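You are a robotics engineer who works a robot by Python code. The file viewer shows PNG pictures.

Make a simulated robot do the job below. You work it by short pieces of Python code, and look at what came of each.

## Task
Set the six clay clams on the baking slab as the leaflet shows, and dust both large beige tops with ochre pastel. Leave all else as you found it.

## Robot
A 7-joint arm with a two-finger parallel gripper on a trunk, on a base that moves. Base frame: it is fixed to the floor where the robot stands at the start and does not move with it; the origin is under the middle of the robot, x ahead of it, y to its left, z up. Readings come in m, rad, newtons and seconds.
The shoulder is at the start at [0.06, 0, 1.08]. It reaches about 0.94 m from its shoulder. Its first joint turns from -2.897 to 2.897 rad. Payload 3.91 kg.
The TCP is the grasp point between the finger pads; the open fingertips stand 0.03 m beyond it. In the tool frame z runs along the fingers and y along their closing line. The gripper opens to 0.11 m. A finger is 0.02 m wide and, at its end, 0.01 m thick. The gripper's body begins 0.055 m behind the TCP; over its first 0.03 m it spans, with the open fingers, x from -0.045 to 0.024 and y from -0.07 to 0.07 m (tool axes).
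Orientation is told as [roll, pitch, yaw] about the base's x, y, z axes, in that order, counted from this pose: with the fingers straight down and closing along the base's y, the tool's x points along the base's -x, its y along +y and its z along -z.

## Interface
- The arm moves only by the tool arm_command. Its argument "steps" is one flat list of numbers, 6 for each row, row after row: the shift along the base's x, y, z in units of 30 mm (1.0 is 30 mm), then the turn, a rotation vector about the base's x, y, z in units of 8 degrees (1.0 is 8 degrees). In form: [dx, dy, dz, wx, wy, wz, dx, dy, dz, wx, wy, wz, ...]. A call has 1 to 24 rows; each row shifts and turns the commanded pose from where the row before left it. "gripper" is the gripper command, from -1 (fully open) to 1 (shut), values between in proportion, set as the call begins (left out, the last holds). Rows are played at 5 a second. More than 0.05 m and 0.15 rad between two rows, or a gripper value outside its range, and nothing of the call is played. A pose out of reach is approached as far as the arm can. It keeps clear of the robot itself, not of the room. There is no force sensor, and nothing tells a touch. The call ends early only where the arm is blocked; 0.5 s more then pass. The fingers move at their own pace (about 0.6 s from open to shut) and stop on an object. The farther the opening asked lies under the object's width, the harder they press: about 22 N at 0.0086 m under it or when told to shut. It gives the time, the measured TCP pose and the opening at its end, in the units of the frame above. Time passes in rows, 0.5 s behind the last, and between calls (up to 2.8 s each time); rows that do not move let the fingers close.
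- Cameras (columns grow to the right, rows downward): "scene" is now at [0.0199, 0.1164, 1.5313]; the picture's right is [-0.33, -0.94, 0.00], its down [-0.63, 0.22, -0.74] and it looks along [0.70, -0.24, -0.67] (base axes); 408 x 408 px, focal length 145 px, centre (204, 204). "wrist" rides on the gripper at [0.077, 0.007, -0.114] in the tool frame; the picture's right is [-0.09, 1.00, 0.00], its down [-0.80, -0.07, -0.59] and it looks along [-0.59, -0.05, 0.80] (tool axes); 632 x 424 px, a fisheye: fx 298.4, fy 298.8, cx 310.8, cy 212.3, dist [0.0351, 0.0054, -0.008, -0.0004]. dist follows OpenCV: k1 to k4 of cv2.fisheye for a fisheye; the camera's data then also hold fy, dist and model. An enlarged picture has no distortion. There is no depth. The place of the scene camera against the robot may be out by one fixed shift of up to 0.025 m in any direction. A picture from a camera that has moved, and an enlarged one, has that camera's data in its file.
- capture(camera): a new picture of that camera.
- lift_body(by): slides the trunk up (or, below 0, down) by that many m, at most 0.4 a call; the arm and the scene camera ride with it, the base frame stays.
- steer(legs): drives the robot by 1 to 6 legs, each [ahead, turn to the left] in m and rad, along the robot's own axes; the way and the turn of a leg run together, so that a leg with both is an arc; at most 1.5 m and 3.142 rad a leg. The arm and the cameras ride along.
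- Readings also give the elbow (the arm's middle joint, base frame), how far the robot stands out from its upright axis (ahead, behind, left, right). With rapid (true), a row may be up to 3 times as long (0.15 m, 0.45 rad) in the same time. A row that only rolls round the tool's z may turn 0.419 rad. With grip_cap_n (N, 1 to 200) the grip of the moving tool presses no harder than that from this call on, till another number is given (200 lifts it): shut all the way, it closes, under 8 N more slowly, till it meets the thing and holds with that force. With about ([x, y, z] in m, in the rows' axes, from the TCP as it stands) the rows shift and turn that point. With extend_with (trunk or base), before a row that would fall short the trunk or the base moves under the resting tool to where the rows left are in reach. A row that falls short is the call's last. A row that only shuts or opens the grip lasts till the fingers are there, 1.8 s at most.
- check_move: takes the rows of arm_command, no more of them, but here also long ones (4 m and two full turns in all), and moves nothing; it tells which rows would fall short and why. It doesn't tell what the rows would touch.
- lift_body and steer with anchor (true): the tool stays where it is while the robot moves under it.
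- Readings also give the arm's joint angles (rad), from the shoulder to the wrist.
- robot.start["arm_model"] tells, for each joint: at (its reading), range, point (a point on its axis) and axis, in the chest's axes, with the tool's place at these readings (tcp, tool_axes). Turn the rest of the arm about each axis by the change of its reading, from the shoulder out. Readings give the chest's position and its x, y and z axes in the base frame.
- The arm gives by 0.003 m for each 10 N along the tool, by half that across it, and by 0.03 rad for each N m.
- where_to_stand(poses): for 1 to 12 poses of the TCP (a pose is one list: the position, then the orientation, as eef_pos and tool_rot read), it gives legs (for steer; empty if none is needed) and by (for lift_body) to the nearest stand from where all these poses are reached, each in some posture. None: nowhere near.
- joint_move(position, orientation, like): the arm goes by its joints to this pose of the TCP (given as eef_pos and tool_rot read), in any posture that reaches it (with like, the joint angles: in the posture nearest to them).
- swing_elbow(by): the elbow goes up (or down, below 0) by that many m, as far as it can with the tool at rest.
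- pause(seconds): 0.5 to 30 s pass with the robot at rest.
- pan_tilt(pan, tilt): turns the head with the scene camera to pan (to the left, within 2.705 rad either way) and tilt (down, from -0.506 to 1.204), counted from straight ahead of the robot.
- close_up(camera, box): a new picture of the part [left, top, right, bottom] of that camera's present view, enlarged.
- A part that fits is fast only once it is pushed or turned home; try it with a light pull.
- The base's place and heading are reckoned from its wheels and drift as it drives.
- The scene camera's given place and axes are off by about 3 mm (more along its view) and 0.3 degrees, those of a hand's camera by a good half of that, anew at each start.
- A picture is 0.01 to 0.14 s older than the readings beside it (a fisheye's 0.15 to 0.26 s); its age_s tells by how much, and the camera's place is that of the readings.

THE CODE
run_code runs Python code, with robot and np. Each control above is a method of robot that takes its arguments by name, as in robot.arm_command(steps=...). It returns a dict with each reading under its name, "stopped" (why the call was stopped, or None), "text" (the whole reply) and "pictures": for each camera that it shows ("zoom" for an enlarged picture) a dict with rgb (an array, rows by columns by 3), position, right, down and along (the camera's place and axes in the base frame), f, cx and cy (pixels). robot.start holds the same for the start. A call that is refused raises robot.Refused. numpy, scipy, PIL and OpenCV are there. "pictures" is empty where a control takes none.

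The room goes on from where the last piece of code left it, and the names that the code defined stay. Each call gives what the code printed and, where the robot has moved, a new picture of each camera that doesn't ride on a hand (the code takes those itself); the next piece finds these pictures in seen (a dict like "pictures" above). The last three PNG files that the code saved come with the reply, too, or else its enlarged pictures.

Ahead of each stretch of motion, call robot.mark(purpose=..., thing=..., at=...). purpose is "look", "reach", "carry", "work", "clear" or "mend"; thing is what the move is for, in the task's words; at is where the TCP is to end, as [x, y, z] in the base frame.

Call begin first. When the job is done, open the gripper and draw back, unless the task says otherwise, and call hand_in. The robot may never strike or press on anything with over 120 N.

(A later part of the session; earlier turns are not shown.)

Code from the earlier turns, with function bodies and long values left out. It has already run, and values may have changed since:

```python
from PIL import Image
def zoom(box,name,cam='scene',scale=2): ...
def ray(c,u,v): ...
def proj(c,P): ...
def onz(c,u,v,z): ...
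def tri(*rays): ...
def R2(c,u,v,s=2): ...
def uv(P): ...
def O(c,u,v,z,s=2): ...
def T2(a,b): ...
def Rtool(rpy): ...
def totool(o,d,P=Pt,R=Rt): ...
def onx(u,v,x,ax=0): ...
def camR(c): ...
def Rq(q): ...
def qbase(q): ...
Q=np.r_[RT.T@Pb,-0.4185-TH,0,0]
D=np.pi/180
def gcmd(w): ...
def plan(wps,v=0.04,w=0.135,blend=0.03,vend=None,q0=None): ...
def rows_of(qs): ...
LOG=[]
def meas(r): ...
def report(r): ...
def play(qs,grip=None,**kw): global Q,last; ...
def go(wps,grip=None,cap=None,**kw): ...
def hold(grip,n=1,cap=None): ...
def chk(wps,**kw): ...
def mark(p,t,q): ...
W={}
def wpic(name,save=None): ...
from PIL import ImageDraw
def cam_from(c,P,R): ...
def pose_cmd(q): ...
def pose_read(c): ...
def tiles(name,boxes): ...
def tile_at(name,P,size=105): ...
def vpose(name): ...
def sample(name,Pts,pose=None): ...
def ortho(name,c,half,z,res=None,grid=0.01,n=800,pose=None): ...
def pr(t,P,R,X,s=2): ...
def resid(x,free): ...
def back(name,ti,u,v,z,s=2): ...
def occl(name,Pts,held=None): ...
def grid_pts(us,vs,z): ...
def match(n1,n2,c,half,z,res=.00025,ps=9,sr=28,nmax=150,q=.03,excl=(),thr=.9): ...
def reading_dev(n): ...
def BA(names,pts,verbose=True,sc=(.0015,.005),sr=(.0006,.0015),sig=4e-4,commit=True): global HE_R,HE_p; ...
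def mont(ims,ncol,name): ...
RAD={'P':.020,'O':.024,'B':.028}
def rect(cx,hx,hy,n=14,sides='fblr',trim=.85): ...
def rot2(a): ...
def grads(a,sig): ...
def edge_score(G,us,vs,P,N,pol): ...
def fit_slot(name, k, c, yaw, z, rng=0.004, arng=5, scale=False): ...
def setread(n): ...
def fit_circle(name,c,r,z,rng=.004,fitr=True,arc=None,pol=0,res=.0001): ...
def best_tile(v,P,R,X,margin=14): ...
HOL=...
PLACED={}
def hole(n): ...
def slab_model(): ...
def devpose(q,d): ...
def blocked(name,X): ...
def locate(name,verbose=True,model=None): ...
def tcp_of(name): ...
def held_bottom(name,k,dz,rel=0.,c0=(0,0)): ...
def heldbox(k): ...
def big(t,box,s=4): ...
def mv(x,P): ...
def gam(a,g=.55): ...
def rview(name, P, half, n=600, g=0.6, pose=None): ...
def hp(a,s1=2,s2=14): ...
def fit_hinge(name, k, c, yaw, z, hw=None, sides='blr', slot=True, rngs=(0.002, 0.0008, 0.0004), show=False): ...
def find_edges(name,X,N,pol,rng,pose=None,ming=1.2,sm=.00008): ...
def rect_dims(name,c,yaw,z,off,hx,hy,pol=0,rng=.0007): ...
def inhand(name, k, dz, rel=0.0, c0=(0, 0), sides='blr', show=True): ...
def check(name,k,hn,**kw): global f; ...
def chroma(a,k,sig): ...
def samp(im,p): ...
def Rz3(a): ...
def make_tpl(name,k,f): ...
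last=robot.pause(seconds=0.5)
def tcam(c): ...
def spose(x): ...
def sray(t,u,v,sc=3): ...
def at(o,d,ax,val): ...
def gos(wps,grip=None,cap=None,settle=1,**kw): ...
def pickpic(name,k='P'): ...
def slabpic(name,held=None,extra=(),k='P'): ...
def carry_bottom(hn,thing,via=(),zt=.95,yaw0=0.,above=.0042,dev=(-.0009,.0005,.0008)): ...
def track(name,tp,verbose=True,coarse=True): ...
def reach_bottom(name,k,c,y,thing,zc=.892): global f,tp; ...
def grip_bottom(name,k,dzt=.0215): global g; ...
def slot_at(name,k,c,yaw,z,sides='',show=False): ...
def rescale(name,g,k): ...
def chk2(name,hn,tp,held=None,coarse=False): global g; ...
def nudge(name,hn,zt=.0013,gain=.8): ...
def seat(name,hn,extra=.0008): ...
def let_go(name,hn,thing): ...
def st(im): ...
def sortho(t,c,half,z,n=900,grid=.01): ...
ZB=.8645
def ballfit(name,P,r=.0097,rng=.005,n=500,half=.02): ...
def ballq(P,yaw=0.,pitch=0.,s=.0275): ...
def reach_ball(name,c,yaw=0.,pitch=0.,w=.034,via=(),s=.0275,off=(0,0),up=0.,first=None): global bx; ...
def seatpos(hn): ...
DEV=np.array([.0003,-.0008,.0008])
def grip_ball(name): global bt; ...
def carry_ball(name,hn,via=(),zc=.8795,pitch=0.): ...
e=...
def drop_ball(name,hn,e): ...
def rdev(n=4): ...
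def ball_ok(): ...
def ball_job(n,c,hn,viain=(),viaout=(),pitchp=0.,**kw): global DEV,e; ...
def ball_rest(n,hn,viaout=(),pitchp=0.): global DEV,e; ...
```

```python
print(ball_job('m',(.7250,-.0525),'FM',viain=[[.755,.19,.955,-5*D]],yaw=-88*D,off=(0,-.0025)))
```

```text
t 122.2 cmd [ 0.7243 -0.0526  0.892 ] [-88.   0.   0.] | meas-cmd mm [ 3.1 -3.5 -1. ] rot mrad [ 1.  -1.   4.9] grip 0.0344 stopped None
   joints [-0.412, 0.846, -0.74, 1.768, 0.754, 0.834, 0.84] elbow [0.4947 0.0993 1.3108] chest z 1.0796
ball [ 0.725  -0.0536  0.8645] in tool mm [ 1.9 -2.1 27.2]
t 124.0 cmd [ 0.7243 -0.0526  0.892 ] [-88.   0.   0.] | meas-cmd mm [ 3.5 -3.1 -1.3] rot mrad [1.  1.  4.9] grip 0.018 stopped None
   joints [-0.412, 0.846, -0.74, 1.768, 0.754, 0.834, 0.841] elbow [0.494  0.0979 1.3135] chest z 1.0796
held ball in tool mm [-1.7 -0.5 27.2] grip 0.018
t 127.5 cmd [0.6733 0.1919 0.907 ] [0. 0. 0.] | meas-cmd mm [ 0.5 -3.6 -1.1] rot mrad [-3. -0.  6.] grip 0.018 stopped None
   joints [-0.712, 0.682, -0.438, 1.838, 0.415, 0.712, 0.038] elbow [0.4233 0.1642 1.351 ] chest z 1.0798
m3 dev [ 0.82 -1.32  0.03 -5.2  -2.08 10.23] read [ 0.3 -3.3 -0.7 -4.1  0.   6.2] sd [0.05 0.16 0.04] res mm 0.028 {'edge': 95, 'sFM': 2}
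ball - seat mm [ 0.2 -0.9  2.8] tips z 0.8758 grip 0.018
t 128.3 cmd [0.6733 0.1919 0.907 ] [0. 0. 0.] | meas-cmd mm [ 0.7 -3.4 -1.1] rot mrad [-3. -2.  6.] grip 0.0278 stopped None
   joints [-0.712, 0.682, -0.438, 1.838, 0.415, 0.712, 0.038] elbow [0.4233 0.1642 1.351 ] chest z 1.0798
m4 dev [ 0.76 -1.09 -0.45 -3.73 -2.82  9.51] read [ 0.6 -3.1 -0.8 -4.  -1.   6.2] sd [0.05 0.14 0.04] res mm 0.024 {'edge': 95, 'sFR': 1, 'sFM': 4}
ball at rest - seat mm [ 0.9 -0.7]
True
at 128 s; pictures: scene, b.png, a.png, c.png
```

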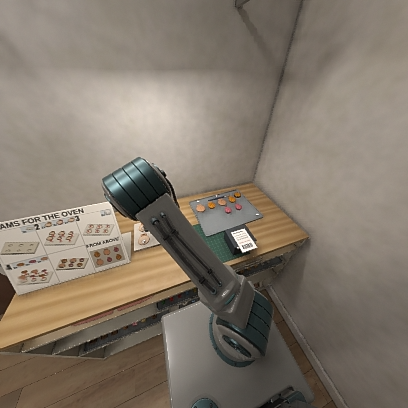

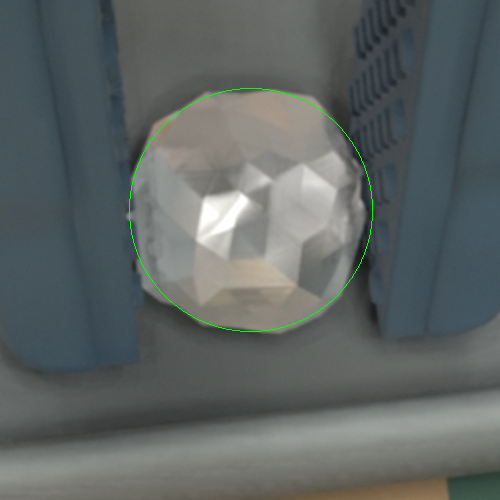

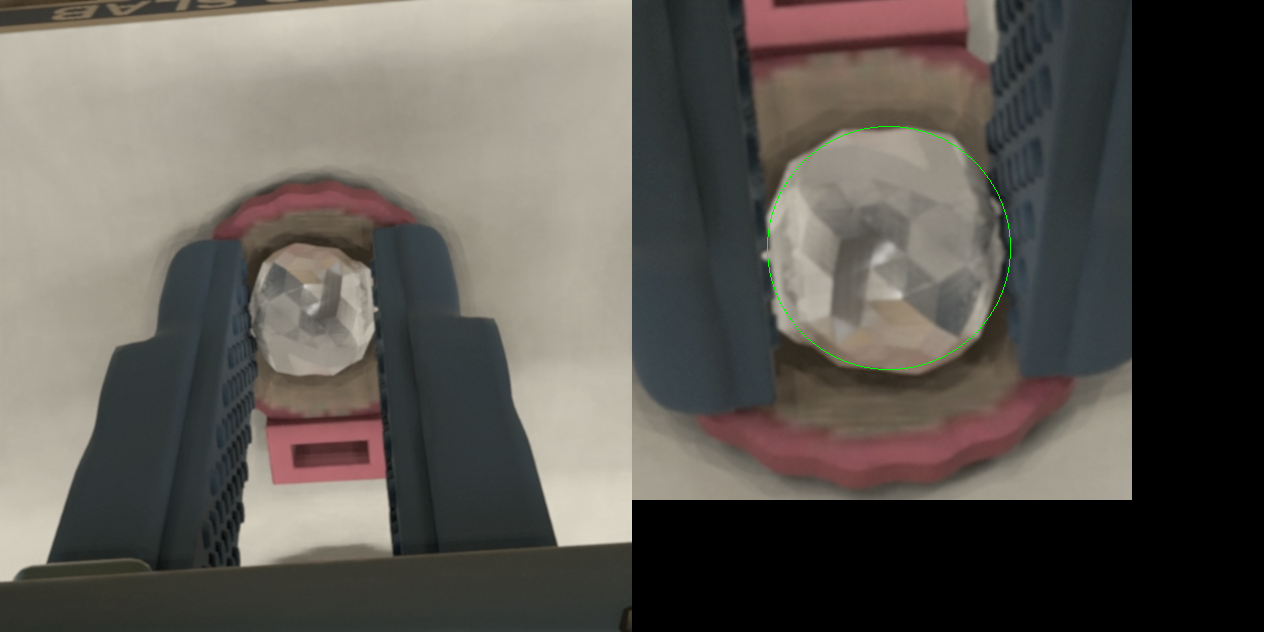

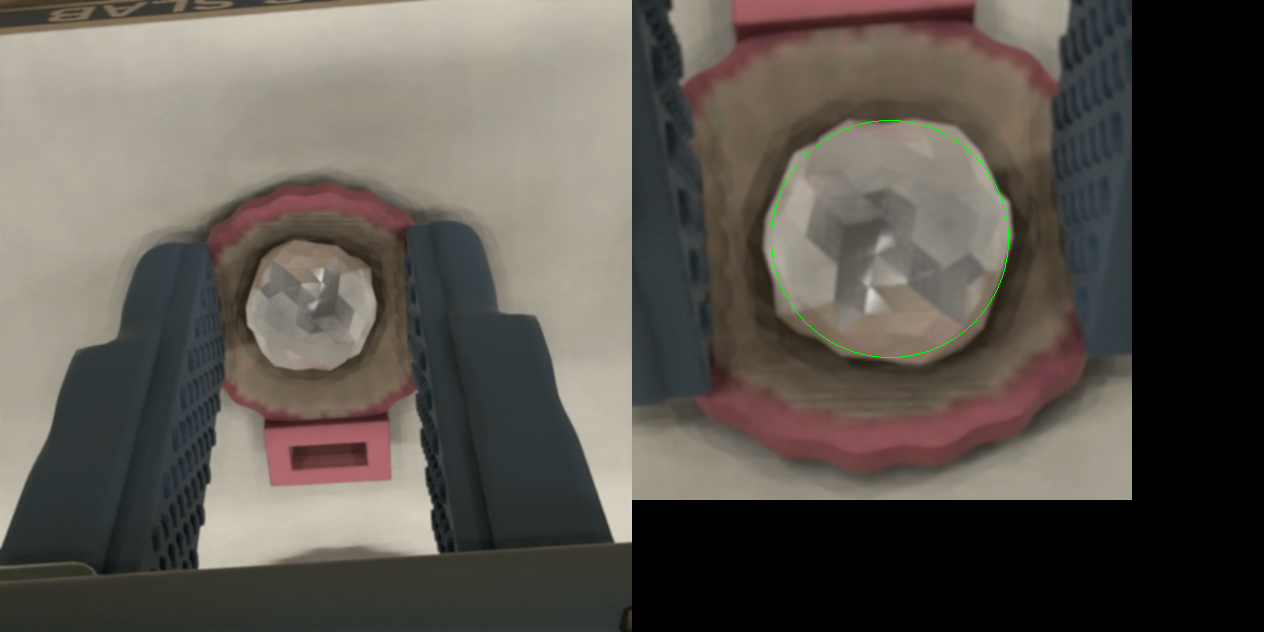

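```python
o=-rdev()[:2]*.8
reach_ball('n1',(.8916,-.0855),pitch=-8*D,off=o)
tiles('n1',[[x,y,x+125,y+120] for y in(0,100) for x in(20,130,240)]+[[350,0,520,170]])
print(ball_ok())
Image.fromarray(W['n1']['rgb']).resize((1264,848),Image.LANCZOS).save('b.png')
```

```text
t 131.4 cmd [ 0.8862 -0.0828  0.8917] [ 0. -8.  0.] | meas-cmd mm [-0.4 -1.8  1. ] rot mrad [ 2.  -1.4  3.3] grip 0.0338 stopped None
   joints [-0.061, 1.037, -0.389, 1.141, 0.454, 0.904, -0.389] elbow [0.5533 0.0092 1.2434] chest z 1.0808
ball [ 0.8921 -0.0872  0.8645] in tool mm [-2.1 -2.  28.2]
True
at 131 s; pictures: scene, a.png, b.png
```

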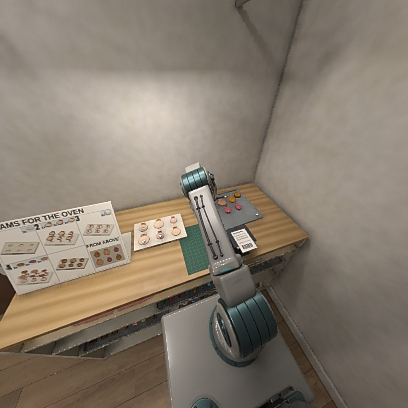

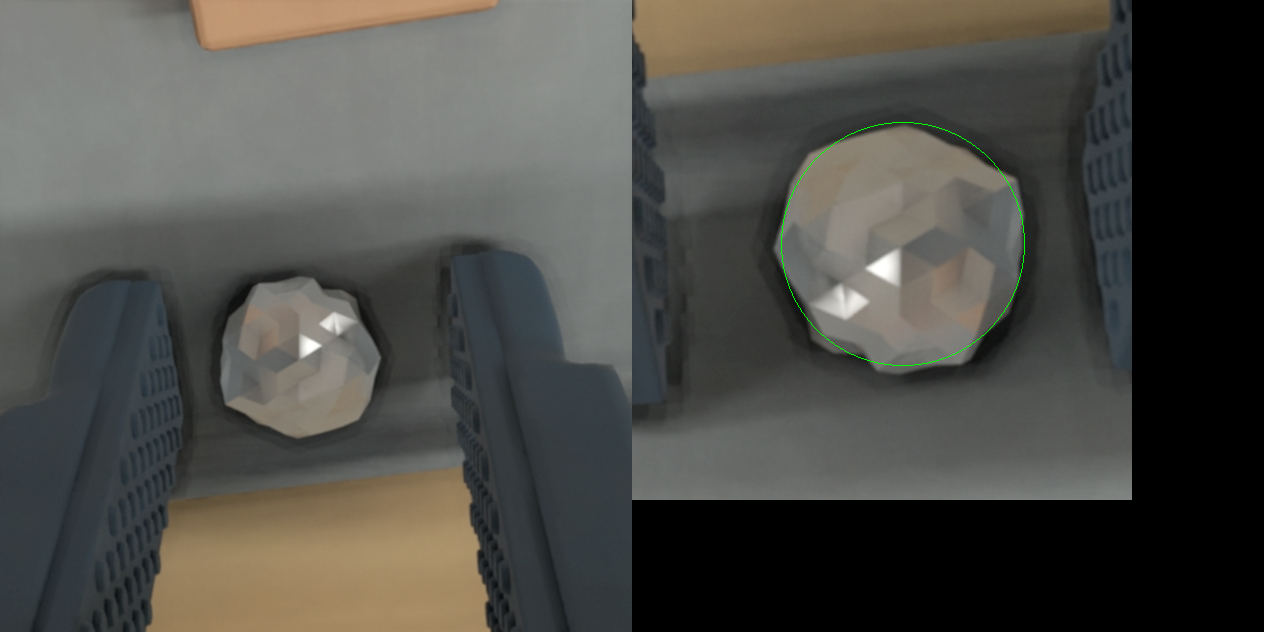

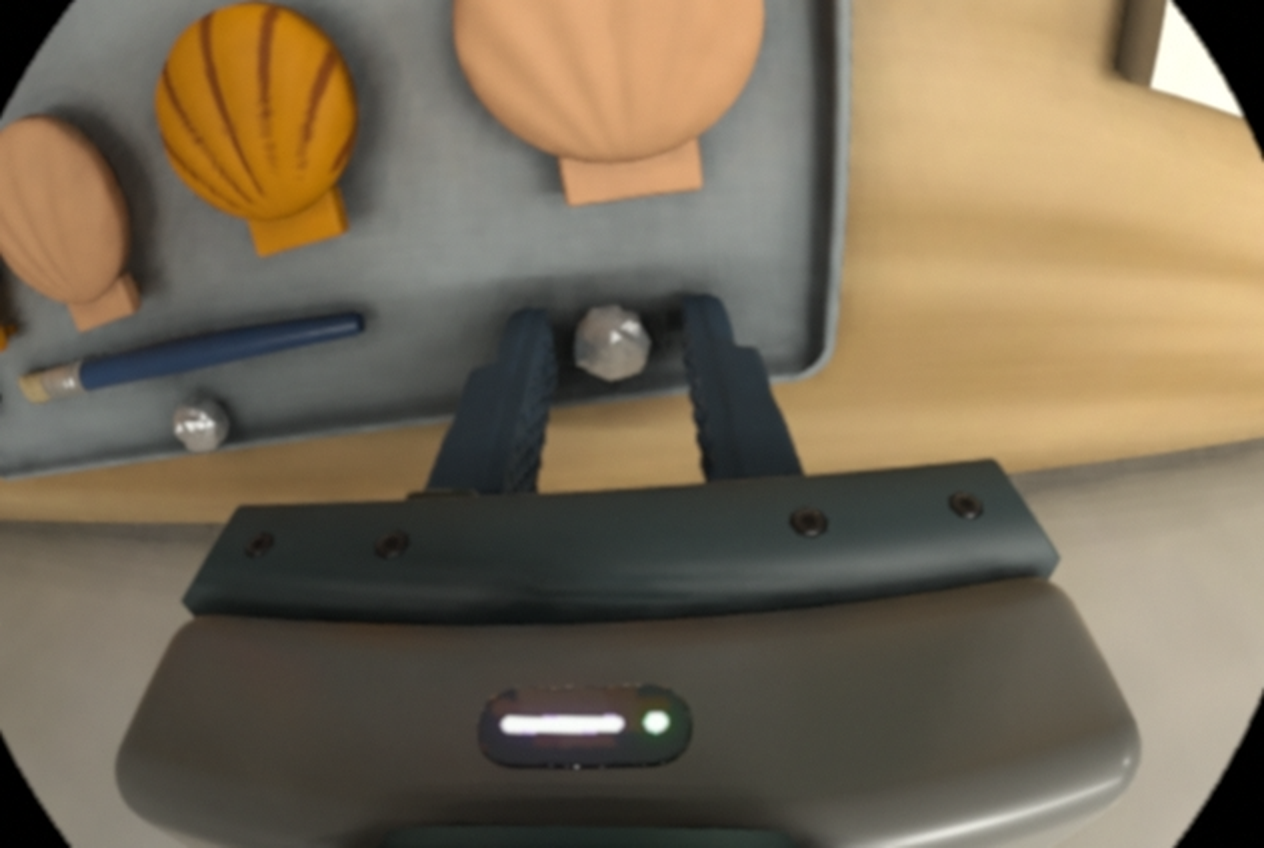

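```python
X2,im=ballfit('n1',[.9078,-.2311,ZB]);print('ball2',X2)
v_=W.pop('n1');W['n1']=v_
ok=ball_rest('n','BM');print(ok)
if ok:
    Image.open('c.png').save('b.png')
    reach_ball('o1',(.9075,-.232),pitch=-16*D,off=-rdev()[:2]*.8+[.0005,0],up=.0005)
    tiles('o1',[[x,y,x+125,y+120] for y in(0,100) for x in(20,130,240,360,480)])
    print(ball_ok())
    Image.fromarray(W['o1']['rgb']).resize((1264,848),Image.LANCZOS).save('c.png')
```

```text
ball2 [ 0.9073 -0.2314  0.8645]
t 133.0 cmd [ 0.8862 -0.0828  0.8917] [ 0. -8.  0.] | meas-cmd mm [ 0.1 -2.   1.4] rot mrad [ 2.  -1.4  3.3] grip 0.0173 stopped None
   joints [-0.059, 1.038, -0.389, 1.14, 0.454, 0.906, -0.387] elbow [0.5549 0.0097 1.2447] chest z 1.0808
held ball in tool mm [ 0.3 -0.1 27.9] grip 0.0173
t 135.7 cmd [0.7518 0.1912 0.9066] [0. 0. 0.] | meas-cmd mm [ 0.7 -0.7 -0.6] rot mrad [ 5. -1.  1.] grip 0.0173 stopped None
   joints [-0.613, 0.831, -0.433, 1.539, 0.424, 0.867, 0.028] elbow [0.4663 0.1632 1.3115] chest z 1.0803
n3 dev [ 0.93  0.61  0.27  3.59 -2.19  5.52] read [ 1.4 -1.3 -0.8  3.5  0.3  2.6] sd [0.04 0.09 0.04] res mm 0.035 {'edge': 66, 'sFR': 25, 'sFL': 17, 'sFM': 17}
ball - seat mm [1.3 1.4 1.9] tips z 0.8756 grip 0.0173
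t 136.5 cmd [0.7518 0.1912 0.9066] [0. 0. 0.] | meas-cmd mm [ 2.1 -2.   0.1] rot mrad [ 5. -1.  1.] grip 0.0286 stopped None
   joints [-0.613, 0.829, -0.433, 1.538, 0.422, 0.869, 0.03] elbow [0.4663 0.1632 1.3115] chest z 1.0803
n4 dev [ 1.09  0.35  0.42  3.82 -2.64  5.57] read [ 1.5 -2.4  0.5  3.2  0.3  1.9] sd [0.04 0.09 0.04] res mm 0.032 {'edge': 66, 'sFR': 25, 'sFL': 17, 'sFM': 17}
ball at rest - seat mm [0.4 0.8]
True
t 140.0 cmd [ 0.8999 -0.2307  0.8914] [  0. -16.   0.] | meas-cmd mm [-0.4 -2.  -0.9] rot mrad [1.  3.3 7.3] grip 0.0343 stopped None
   joints [0.202, 1.11, -0.342, 0.991, 0.529, 0.859, -0.63] elbow [ 0.5565 -0.0828  1.2171] chest z 1.081
ball [ 0.9058 -0.2325  0.8645] in tool mm [ 1.7  0.  26.6]
True
at 140 s; pictures: scene, b.png, a.png, c.png
```

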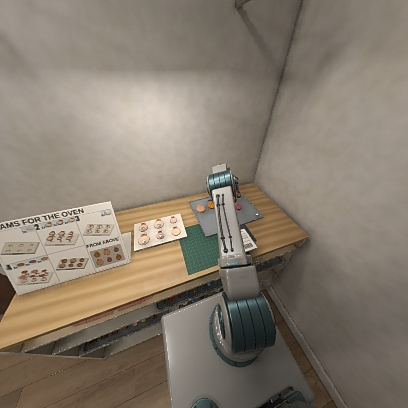

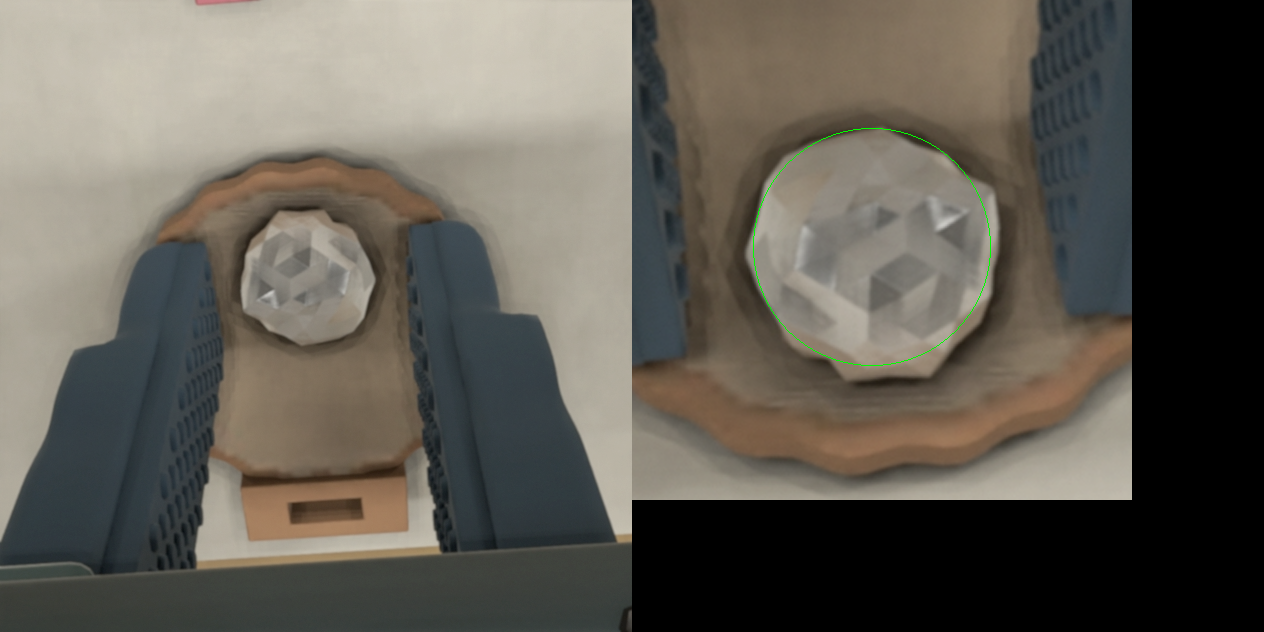

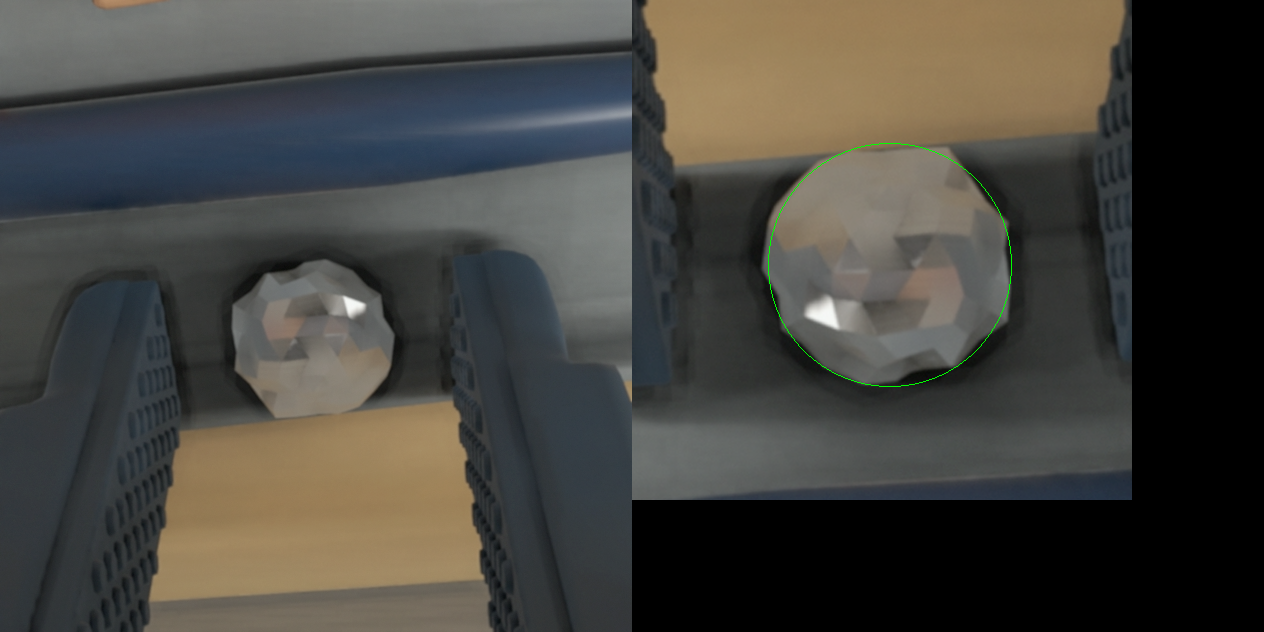

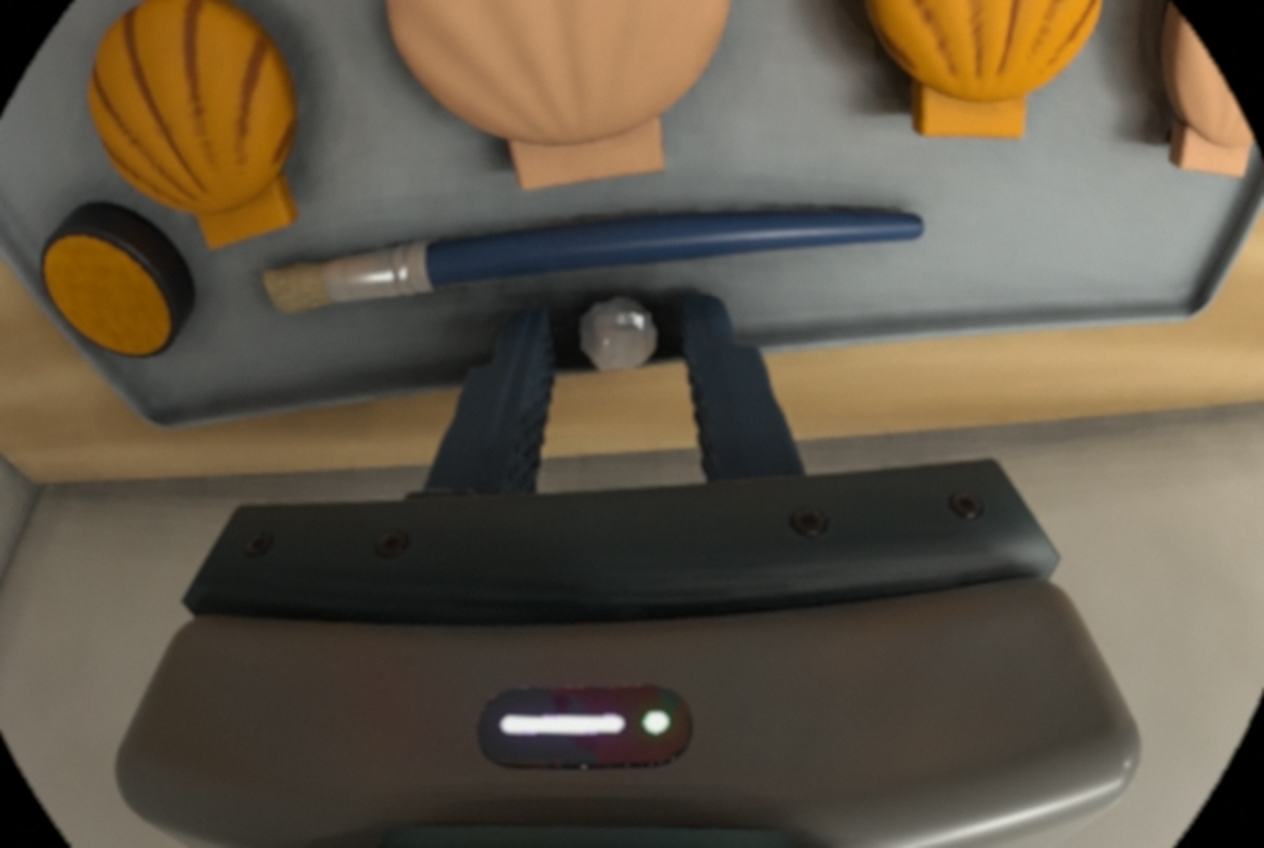

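```python
def ball_rest(n,hn,viaout=(),pitchp=0.):
    global e,DEV
    if not grip_ball(n+'2'): print('STOP grip');return False
    DEV=rdev()*.8+[-.0002,.0015,.0003]
    e=carry_ball(n+'3',hn,via=viaout,zc=max(.879,.8753+.0312-bt[2]),pitch=pitchp)
    if np.abs(e).max()>.006 or not .015<last['grip_width']<.023: print('STOP carry');return False
    return drop_ball(n+'4',hn,e)
tile_at('o1',[.87,-.377,.865],90)
ok=ball_rest('o','BR');print(ok)
if ok:
    Image.open('c.png').save('b.png')
    reach_ball('p0',(.6525,-.401),w=.030,off=-rdev()[:2]*.8+[0,.001],up=.018)
    ortho('p0',(.652,-.405),.03,.862,n=600)[0].save('c.png')
```

```text
t 141.6 cmd [ 0.8999 -0.2307  0.8914] [  0. -16.   0.] | meas-cmd mm [-0.3 -1.7 -0.7] rot mrad [1.  3.3 7.3] grip 0.0172 stopped None
   joints [0.202, 1.108, -0.342, 0.991, 0.527, 0.859, -0.63] elbow [ 0.5565 -0.0828  1.2171] chest z 1.081
held ball in tool mm [ 0.9 -0.5 26.8] grip 0.0172
t 144.7 cmd [0.7613 0.1045 0.9066] [0. 0. 0.] | meas-cmd mm [ 2.2 -2.7  0.7] rot mrad [-1. -4.  3.] grip 0.0172 stopped None
   joints [-0.475, 0.803, -0.44, 1.595, 0.424, 0.836, -0.133] elbow [0.481  0.1235 1.3169] chest z 1.0811
o3 dev [ 1.89 -0.24  2.18 -1.58 -5.81  4.17] read [ 2.5 -2.5  1.1 -1.2 -4.   3.7] sd [0.07 0.07 0.11] res mm 0.059 {'sFR': 28, 'sBR': 3, 'sFL': 28, 'edge': 36, 'sFM': 24, 'sBL': 10}
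ball - seat mm [ 1.4 -0.8  5. ] tips z 0.8776 grip 0.0172
t 145.2 cmd [0.7598 0.1052 0.9038] [0. 0. 0.] | meas-cmd mm [ 2.7 -3.  -0.1] rot mrad [-1. -6.  3.] grip 0.0172 stopped None
   joints [-0.475, 0.803, -0.438, 1.6, 0.426, 0.827, -0.133] elbow [0.481  0.1235 1.3169] chest z 1.0811
t 146.0 cmd [0.7598 0.1052 0.9038] [0. 0. 0.] | meas-cmd mm [ 1.1 -1.2  2.1] rot mrad [ 1. -0. -0.] grip 0.0283 stopped None
   joints [-0.473, 0.805, -0.436, 1.599, 0.426, 0.834, -0.133] elbow [0.481  0.1235 1.3169] chest z 1.081
o4 dev [ 1.39 -0.69  1.67  1.52 -2.74  4.23] read [ 1.6 -2.2  2.   0.5  1.1  1.2] sd [0.07 0.07 0.1 ] res mm 0.069 {'sFR': 28, 'sBR': 9, 'sFL': 27, 'edge': 33, 'sFM': 23, 'sBL': 2}
ball at rest - seat mm [-0.3  0.4]
True
t 149.9 cmd [ 0.6514 -0.3983  0.91  ] [0. 0. 0.] | meas-cmd mm [-0.6 -2.6 -1.7] rot mrad [1. 3. 1.] grip 0.0303 stopped None
   joints [0.459, 0.881, -0.456, 1.436, 0.438, 0.929, -1.035] elbow [ 0.4854 -0.1572  1.2957] chest z 1.0811
ball [ 0.6509 -0.4003  0.8645] in tool mm [-0.3  0.1 43.9]
at 150 s; pictures: scene, b.png, a.png, c.png
```

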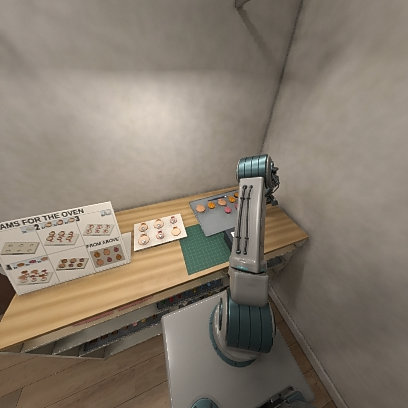

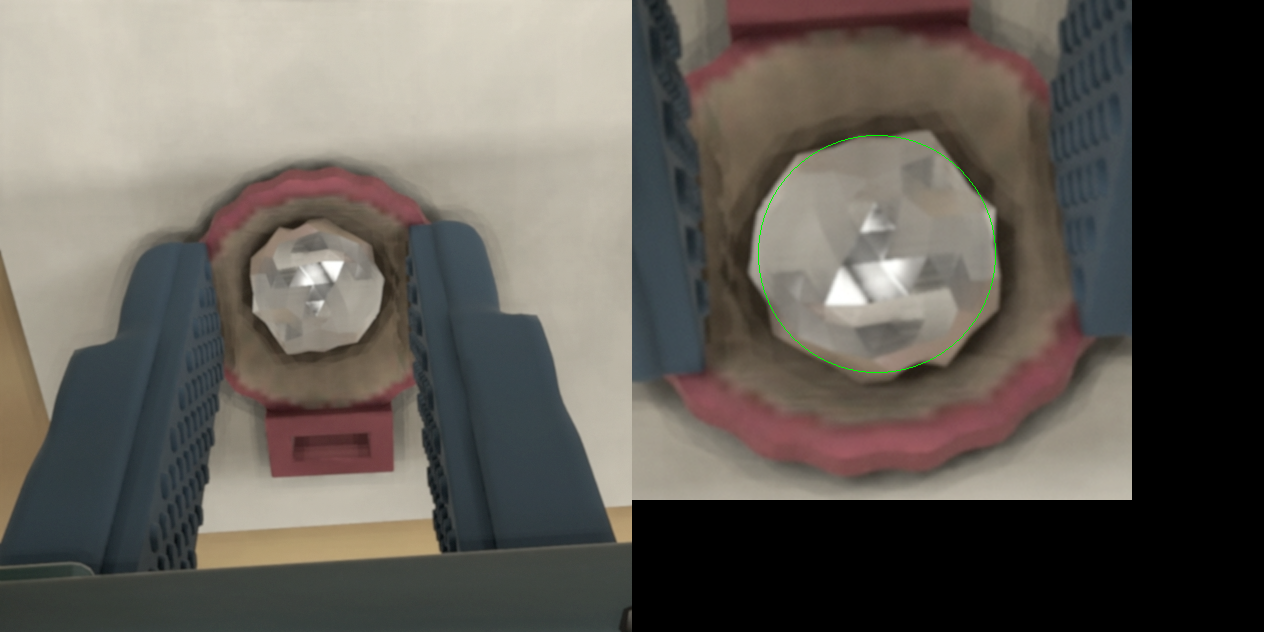

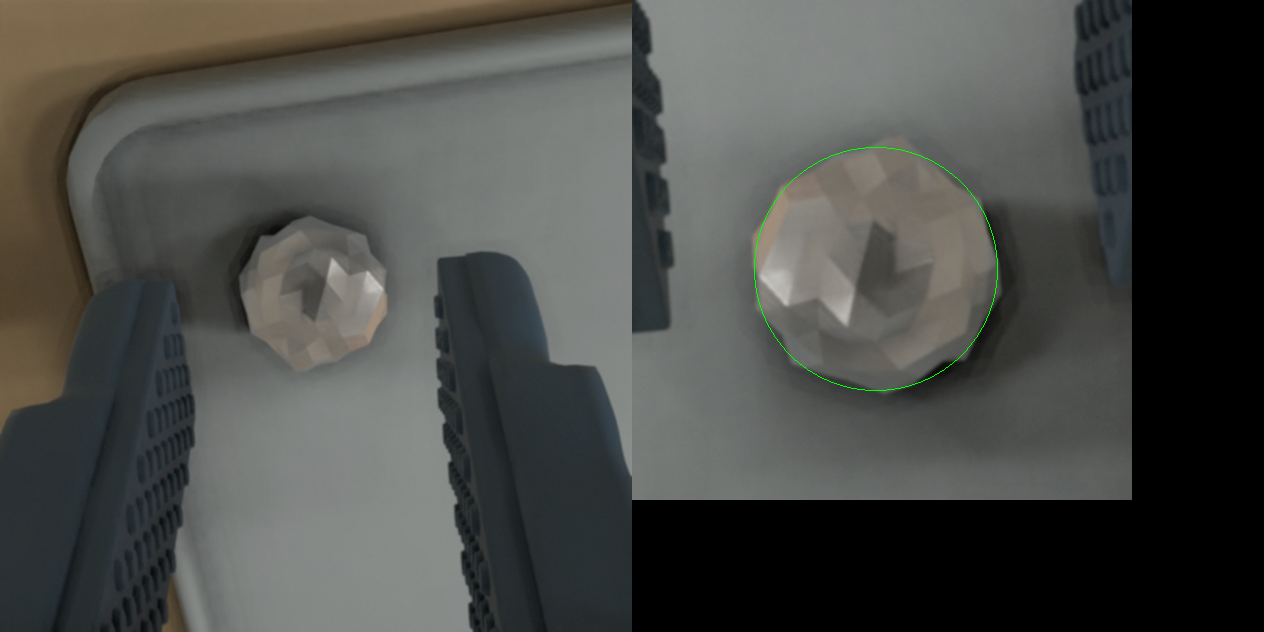

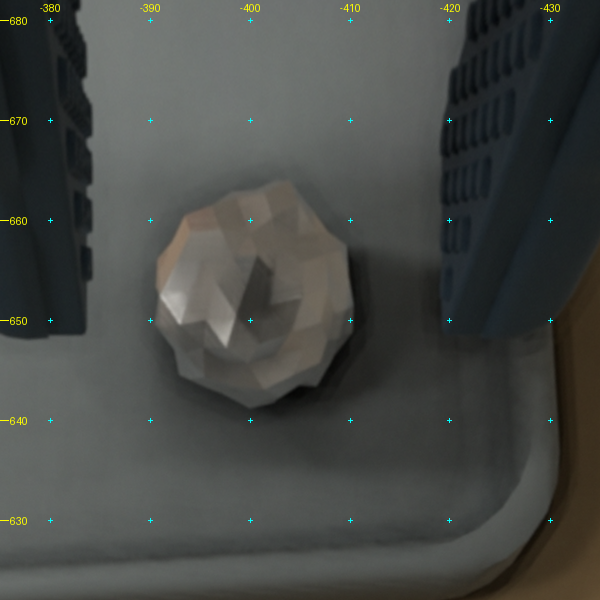

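```python
q=Q.copy();q[1]+=.0013;q[2]-=.0165;gos([q],v=.012,settle=0)
wpic('p1');setread('p1');tiles('p1',[[240,95,380,235]]);bx,im=ballfit('p1',bx);T,Rt_=tcp_of('p1');print(Rt_.T@(bx-T)*1e3)
if ball_ok(): print(ball_rest('p','FR',viaout=[[.655,-.36,.965,0],[.665,-.1,.96,0]]))
```

```text
t 150.9 cmd [ 0.6514 -0.397   0.8935] [0. 0. 0.] | meas-cmd mm [ 2.2 -2.3 -0.5] rot mrad [1. 2. 1.] grip 0.0303 stopped None
   joints [0.461, 0.906, -0.445, 1.438, 0.447, 0.901, -1.033] elbow [ 0.4906 -0.1568  1.2905] chest z 1.0811
[ 1.3983 -1.8781 28.5942]
t 152.4 cmd [ 0.6514 -0.397   0.8935] [0. 0. 0.] | meas-cmd mm [ 2.6 -2.4 -0.7] rot mrad [1. 2. 1.] grip 0.0191 stopped None
   joints [0.461, 0.906, -0.445, 1.436, 0.445, 0.902, -1.033] elbow [ 0.4883 -0.156   1.2902] chest z 1.0811
held ball in tool mm [ 1.2 -0.3 28.6] grip 0.0191
t 156.4 cmd [0.6705 0.1062 0.9075] [0. 0. 0.] | meas-cmd mm [ 0.8 -2.8  0.4] rot mrad [1. 2. 1.] grip 0.0191 stopped None
   joints [-0.548, 0.627, -0.424, 1.939, 0.405, 0.663, -0.127] elbow [0.4284 0.1187 1.3673] chest z 1.0804
p3 dev [ 1.25 -0.44  0.41 -0.15  0.94  5.08] read [ 0.9 -2.7  1.1  0.   1.6  2.4] sd [0.1  0.22 0.3 ] res mm 0.027 {'edge': 82}
ball - seat mm [ 0.5 -0.7  2.3] tips z 0.8767 grip 0.0191
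t 157.0 cmd [0.67   0.107  0.9056] [0. 0. 0.] | meas-cmd mm [ 2. -2. -1.] rot mrad [1. 2. 1.] grip 0.0191 stopped None
   joints [-0.546, 0.632, -0.421, 1.937, 0.408, 0.66, -0.127] elbow [0.4287 0.1209 1.366 ] chest z 1.0804
t 157.8 cmd [0.67   0.107  0.9056] [0. 0. 0.] | meas-cmd mm [ 2.2 -2.  -1.2] rot mrad [1. 2. 1.] grip 0.0281 stopped None
   joints [-0.546, 0.632, -0.421, 1.936, 0.408, 0.66, -0.127] elbow [0.4287 0.1209 1.366 ] chest z 1.0804
p4 dev [ 2.15  0.03 -0.11  1.67  0.08  5.33] read [ 2.3 -1.6 -0.2  1.6  2.2  1.7] sd [0.1  0.22 0.3 ] res mm 0.028 {'edge': 81}
ball at rest - seat mm [1.2 2.1]
True
at 158 s; pictures: scene, b.png, a.png, c.png
```

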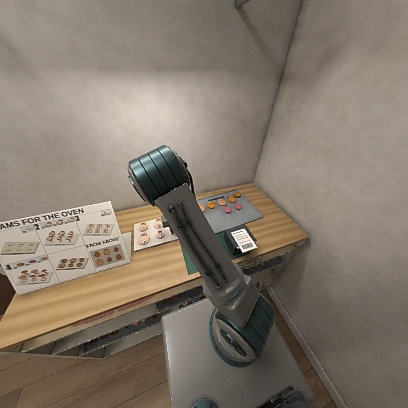

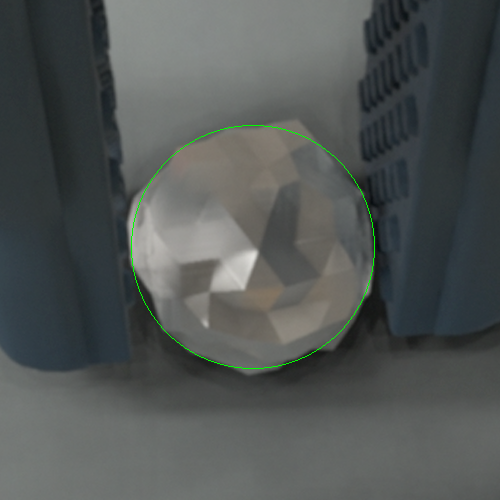

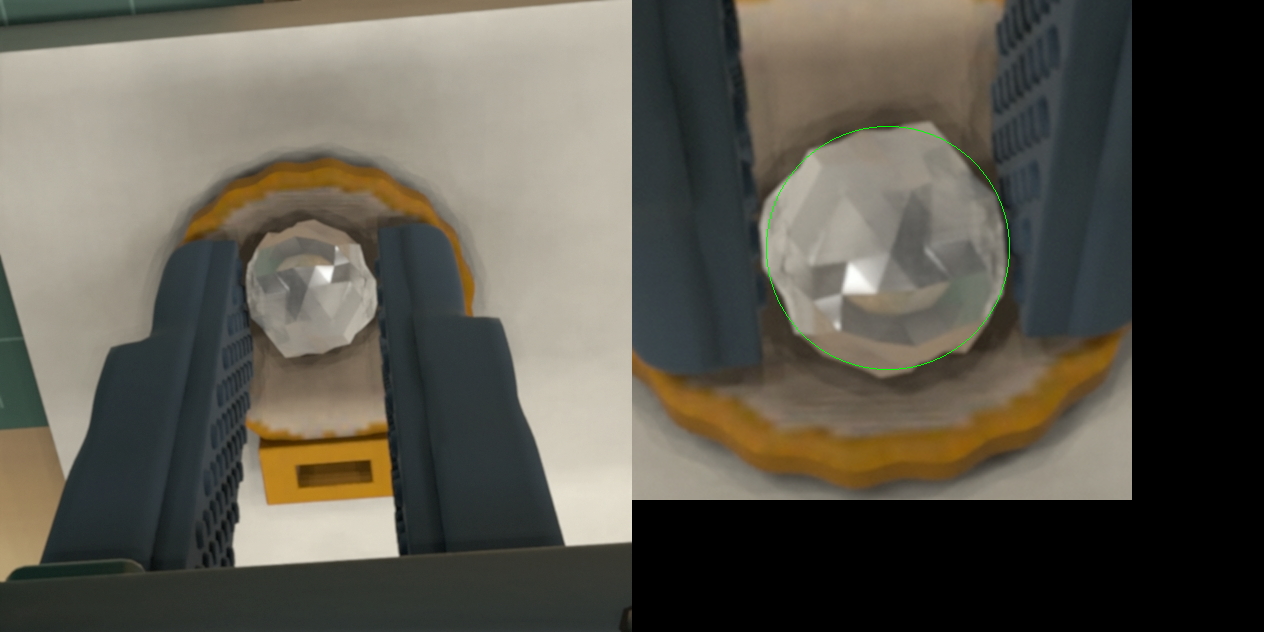

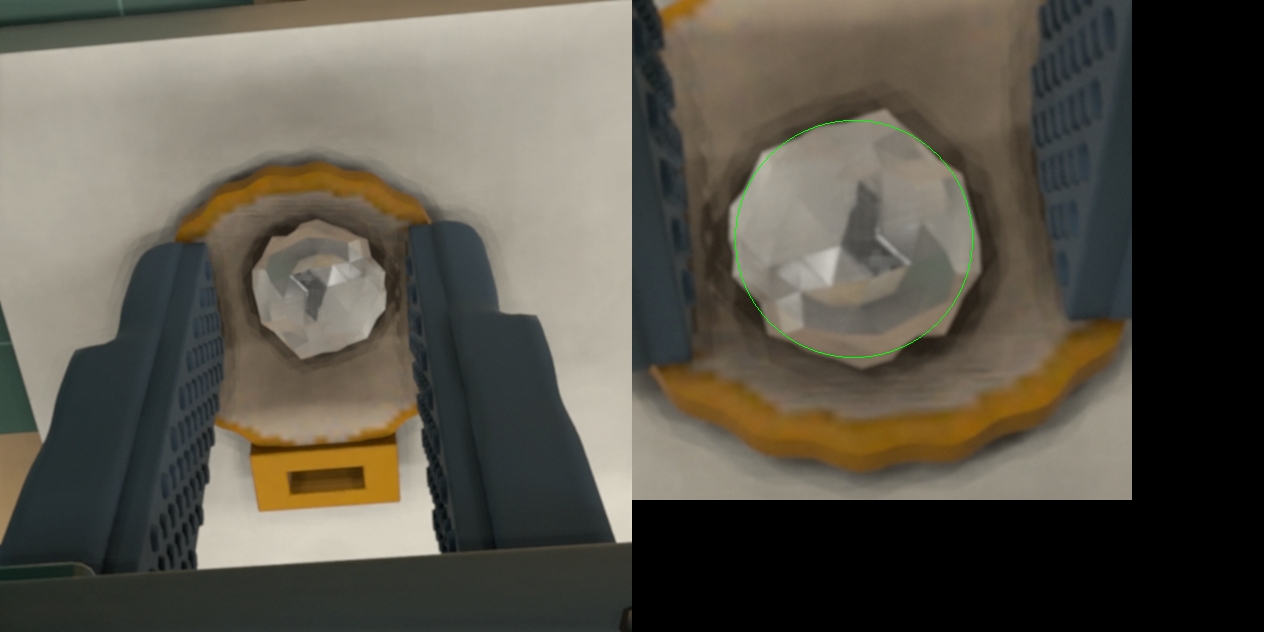

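```python
def rv(name,P,half,n=500,g=.7):
    im=rview(name,P,half,n,g);ImageDraw.Draw(im).text((4,4),name,fill=(255,255,0));return im
mont([rv('a3',[.748,-.315,.868],.035),rv('a2',[.748,-.315,.868],.035),rv('h1',[.748,-.238,.868],.035),rv('a3',[.748,-.238,.868],.035),rv('h1',[.748,-.315,.868],.035),rv('a1',[.748,-.238,.868],.035)],3,'a.png')
mont([rv('b3',[.822,-.157,.868],.04),rv('o1',[.822,-.078,.868],.045),rv('n1',[.826,-.235,.868],.045),rv('o1',[.828,-.312,.868],.04),rv('n1',[.822,-.157,.868],.04),rv('o1',[.822,-.157,.868],.04)],3,'b.png')
print({n:vpose(n)[0] for n in('n1','o1','h1','b3','a3','a2')})
```

```text
{'n1': array([ 0.7984, -0.0781,  0.9918]), 'o1': array([ 0.7999, -0.2255,  0.9774]), 'h1': array([ 0.751, -0.357,  1.003]), 'b3': array([0.6915, 0.113 , 1.0097]), 'a3': array([ 0.6739, -0.1367,  1.0058]), 'a2': array([ 0.6757, -0.1351,  1.0566])}
at 158 s; pictures: a.png, b.png
```

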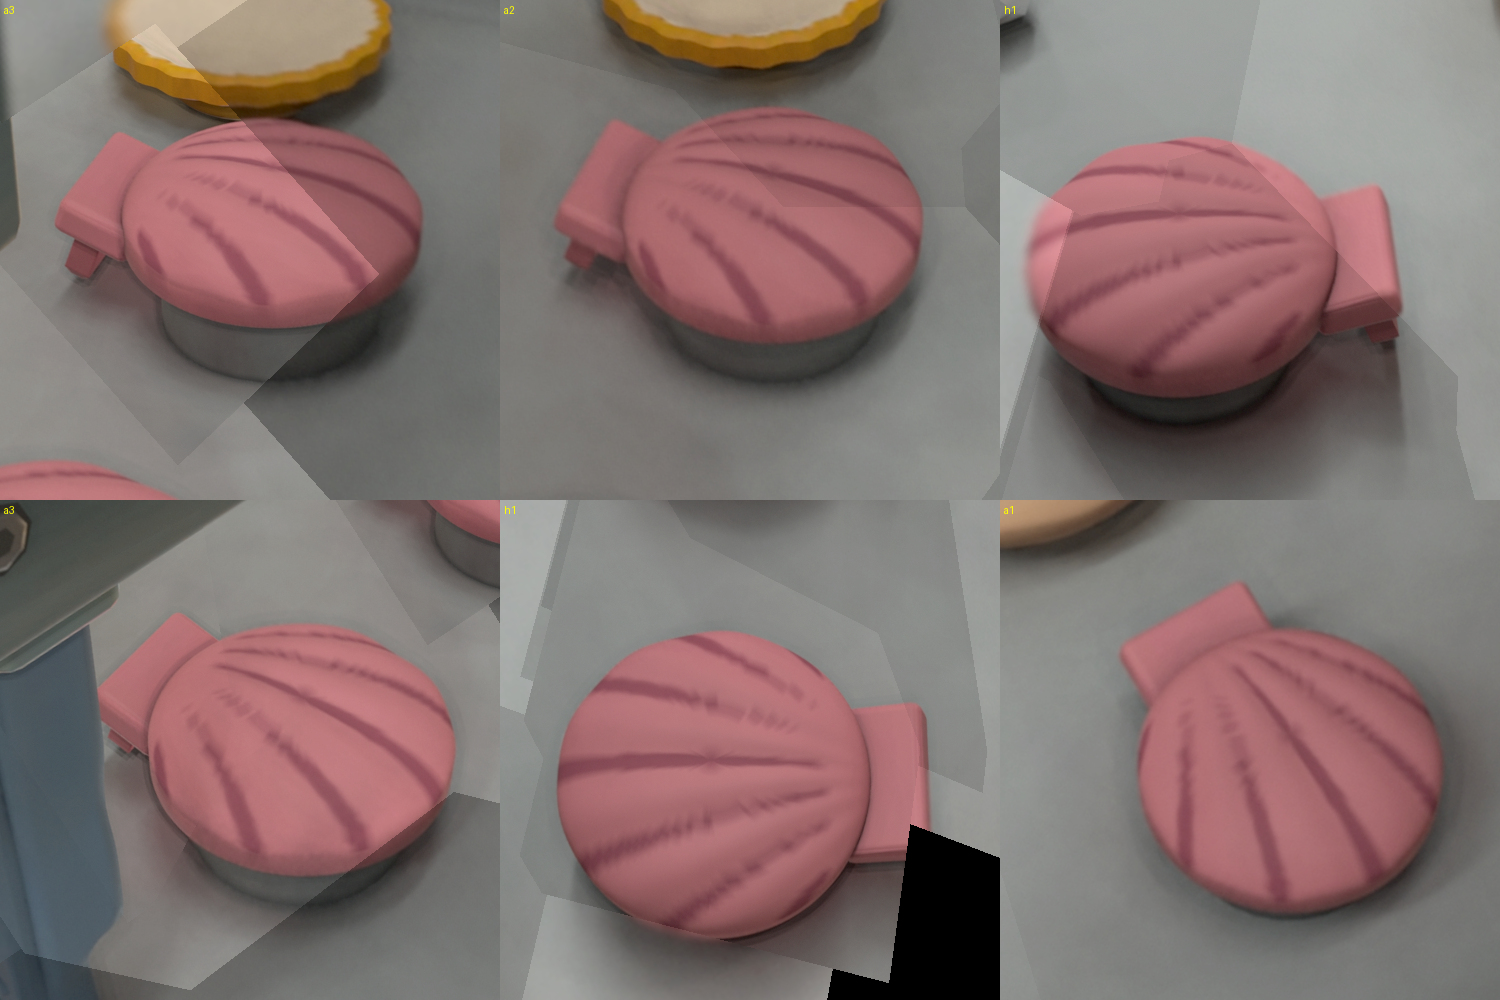

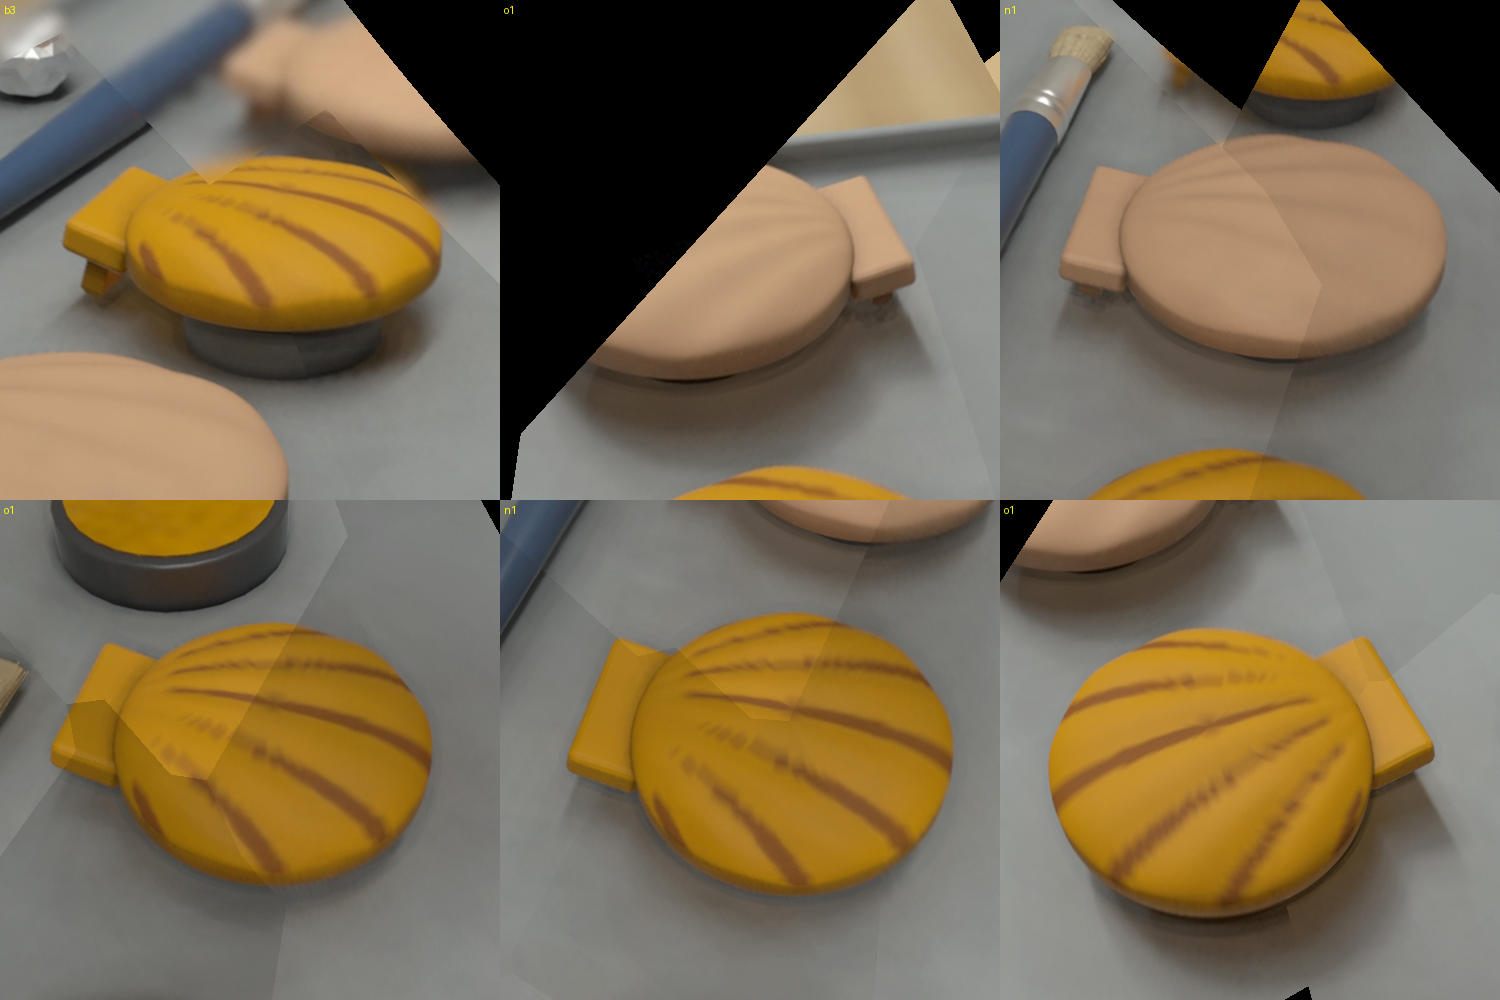

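```python
RV={}
def rvk(key,name,P,half,n=750,g=.65):
    C,R=vpose(name);P=np.array(P);d=P-C;d/=np.linalg.norm(d);r=np.cross(d,[0,0,1.]);r/=np.linalg.norm(r);dn=np.cross(d,r)
    # one tile only, the sharpest that holds the centre
    v=W[name];bi=best_tile(v,C,R,P[None],30)[0];tmp=dict(v);tmp['tiles']=[v['tiles'][bi]] if bi>=0 else [];W['_t']=tmp
    im=rview('_t',P,half,n,g,pose=(C,R));W.pop('_t');ImageDraw.Draw(im).text((4,4),key+' '+name,fill=(255,255,0))
    RV[key]=(name,R.T@(P-C),R.T@r,R.T@dn,half,n);return im
def rvdir(key,x,y):
    name,p,r,dn,half,n=RV[key];d=p+((x+.5)/n*2-1)*half*r+((y+.5)/n*2-1)*half*dn;return name,d/np.linalg.norm(d)
mont([rvk('A','a3',[.768,-.314,.866],.015),rvk('B','a2',[.768,-.314,.866],.015),rvk('C','h1',[.766,-.239,.866],.015),rvk('D','a3',[.765,-.236,.866],.015)],2,'a.png')
mont([rvk('E','b3',[.845,-.155,.866],.017),rvk('F','n1',[.852,-.233,.866],.018),rvk('G','o1',[.845,-.077,.866],.018),rvk('H','a1',[.765,-.238,.868],.015)],2,'b.png')
```

```text
at 158 s; pictures: a.png, b.png
```

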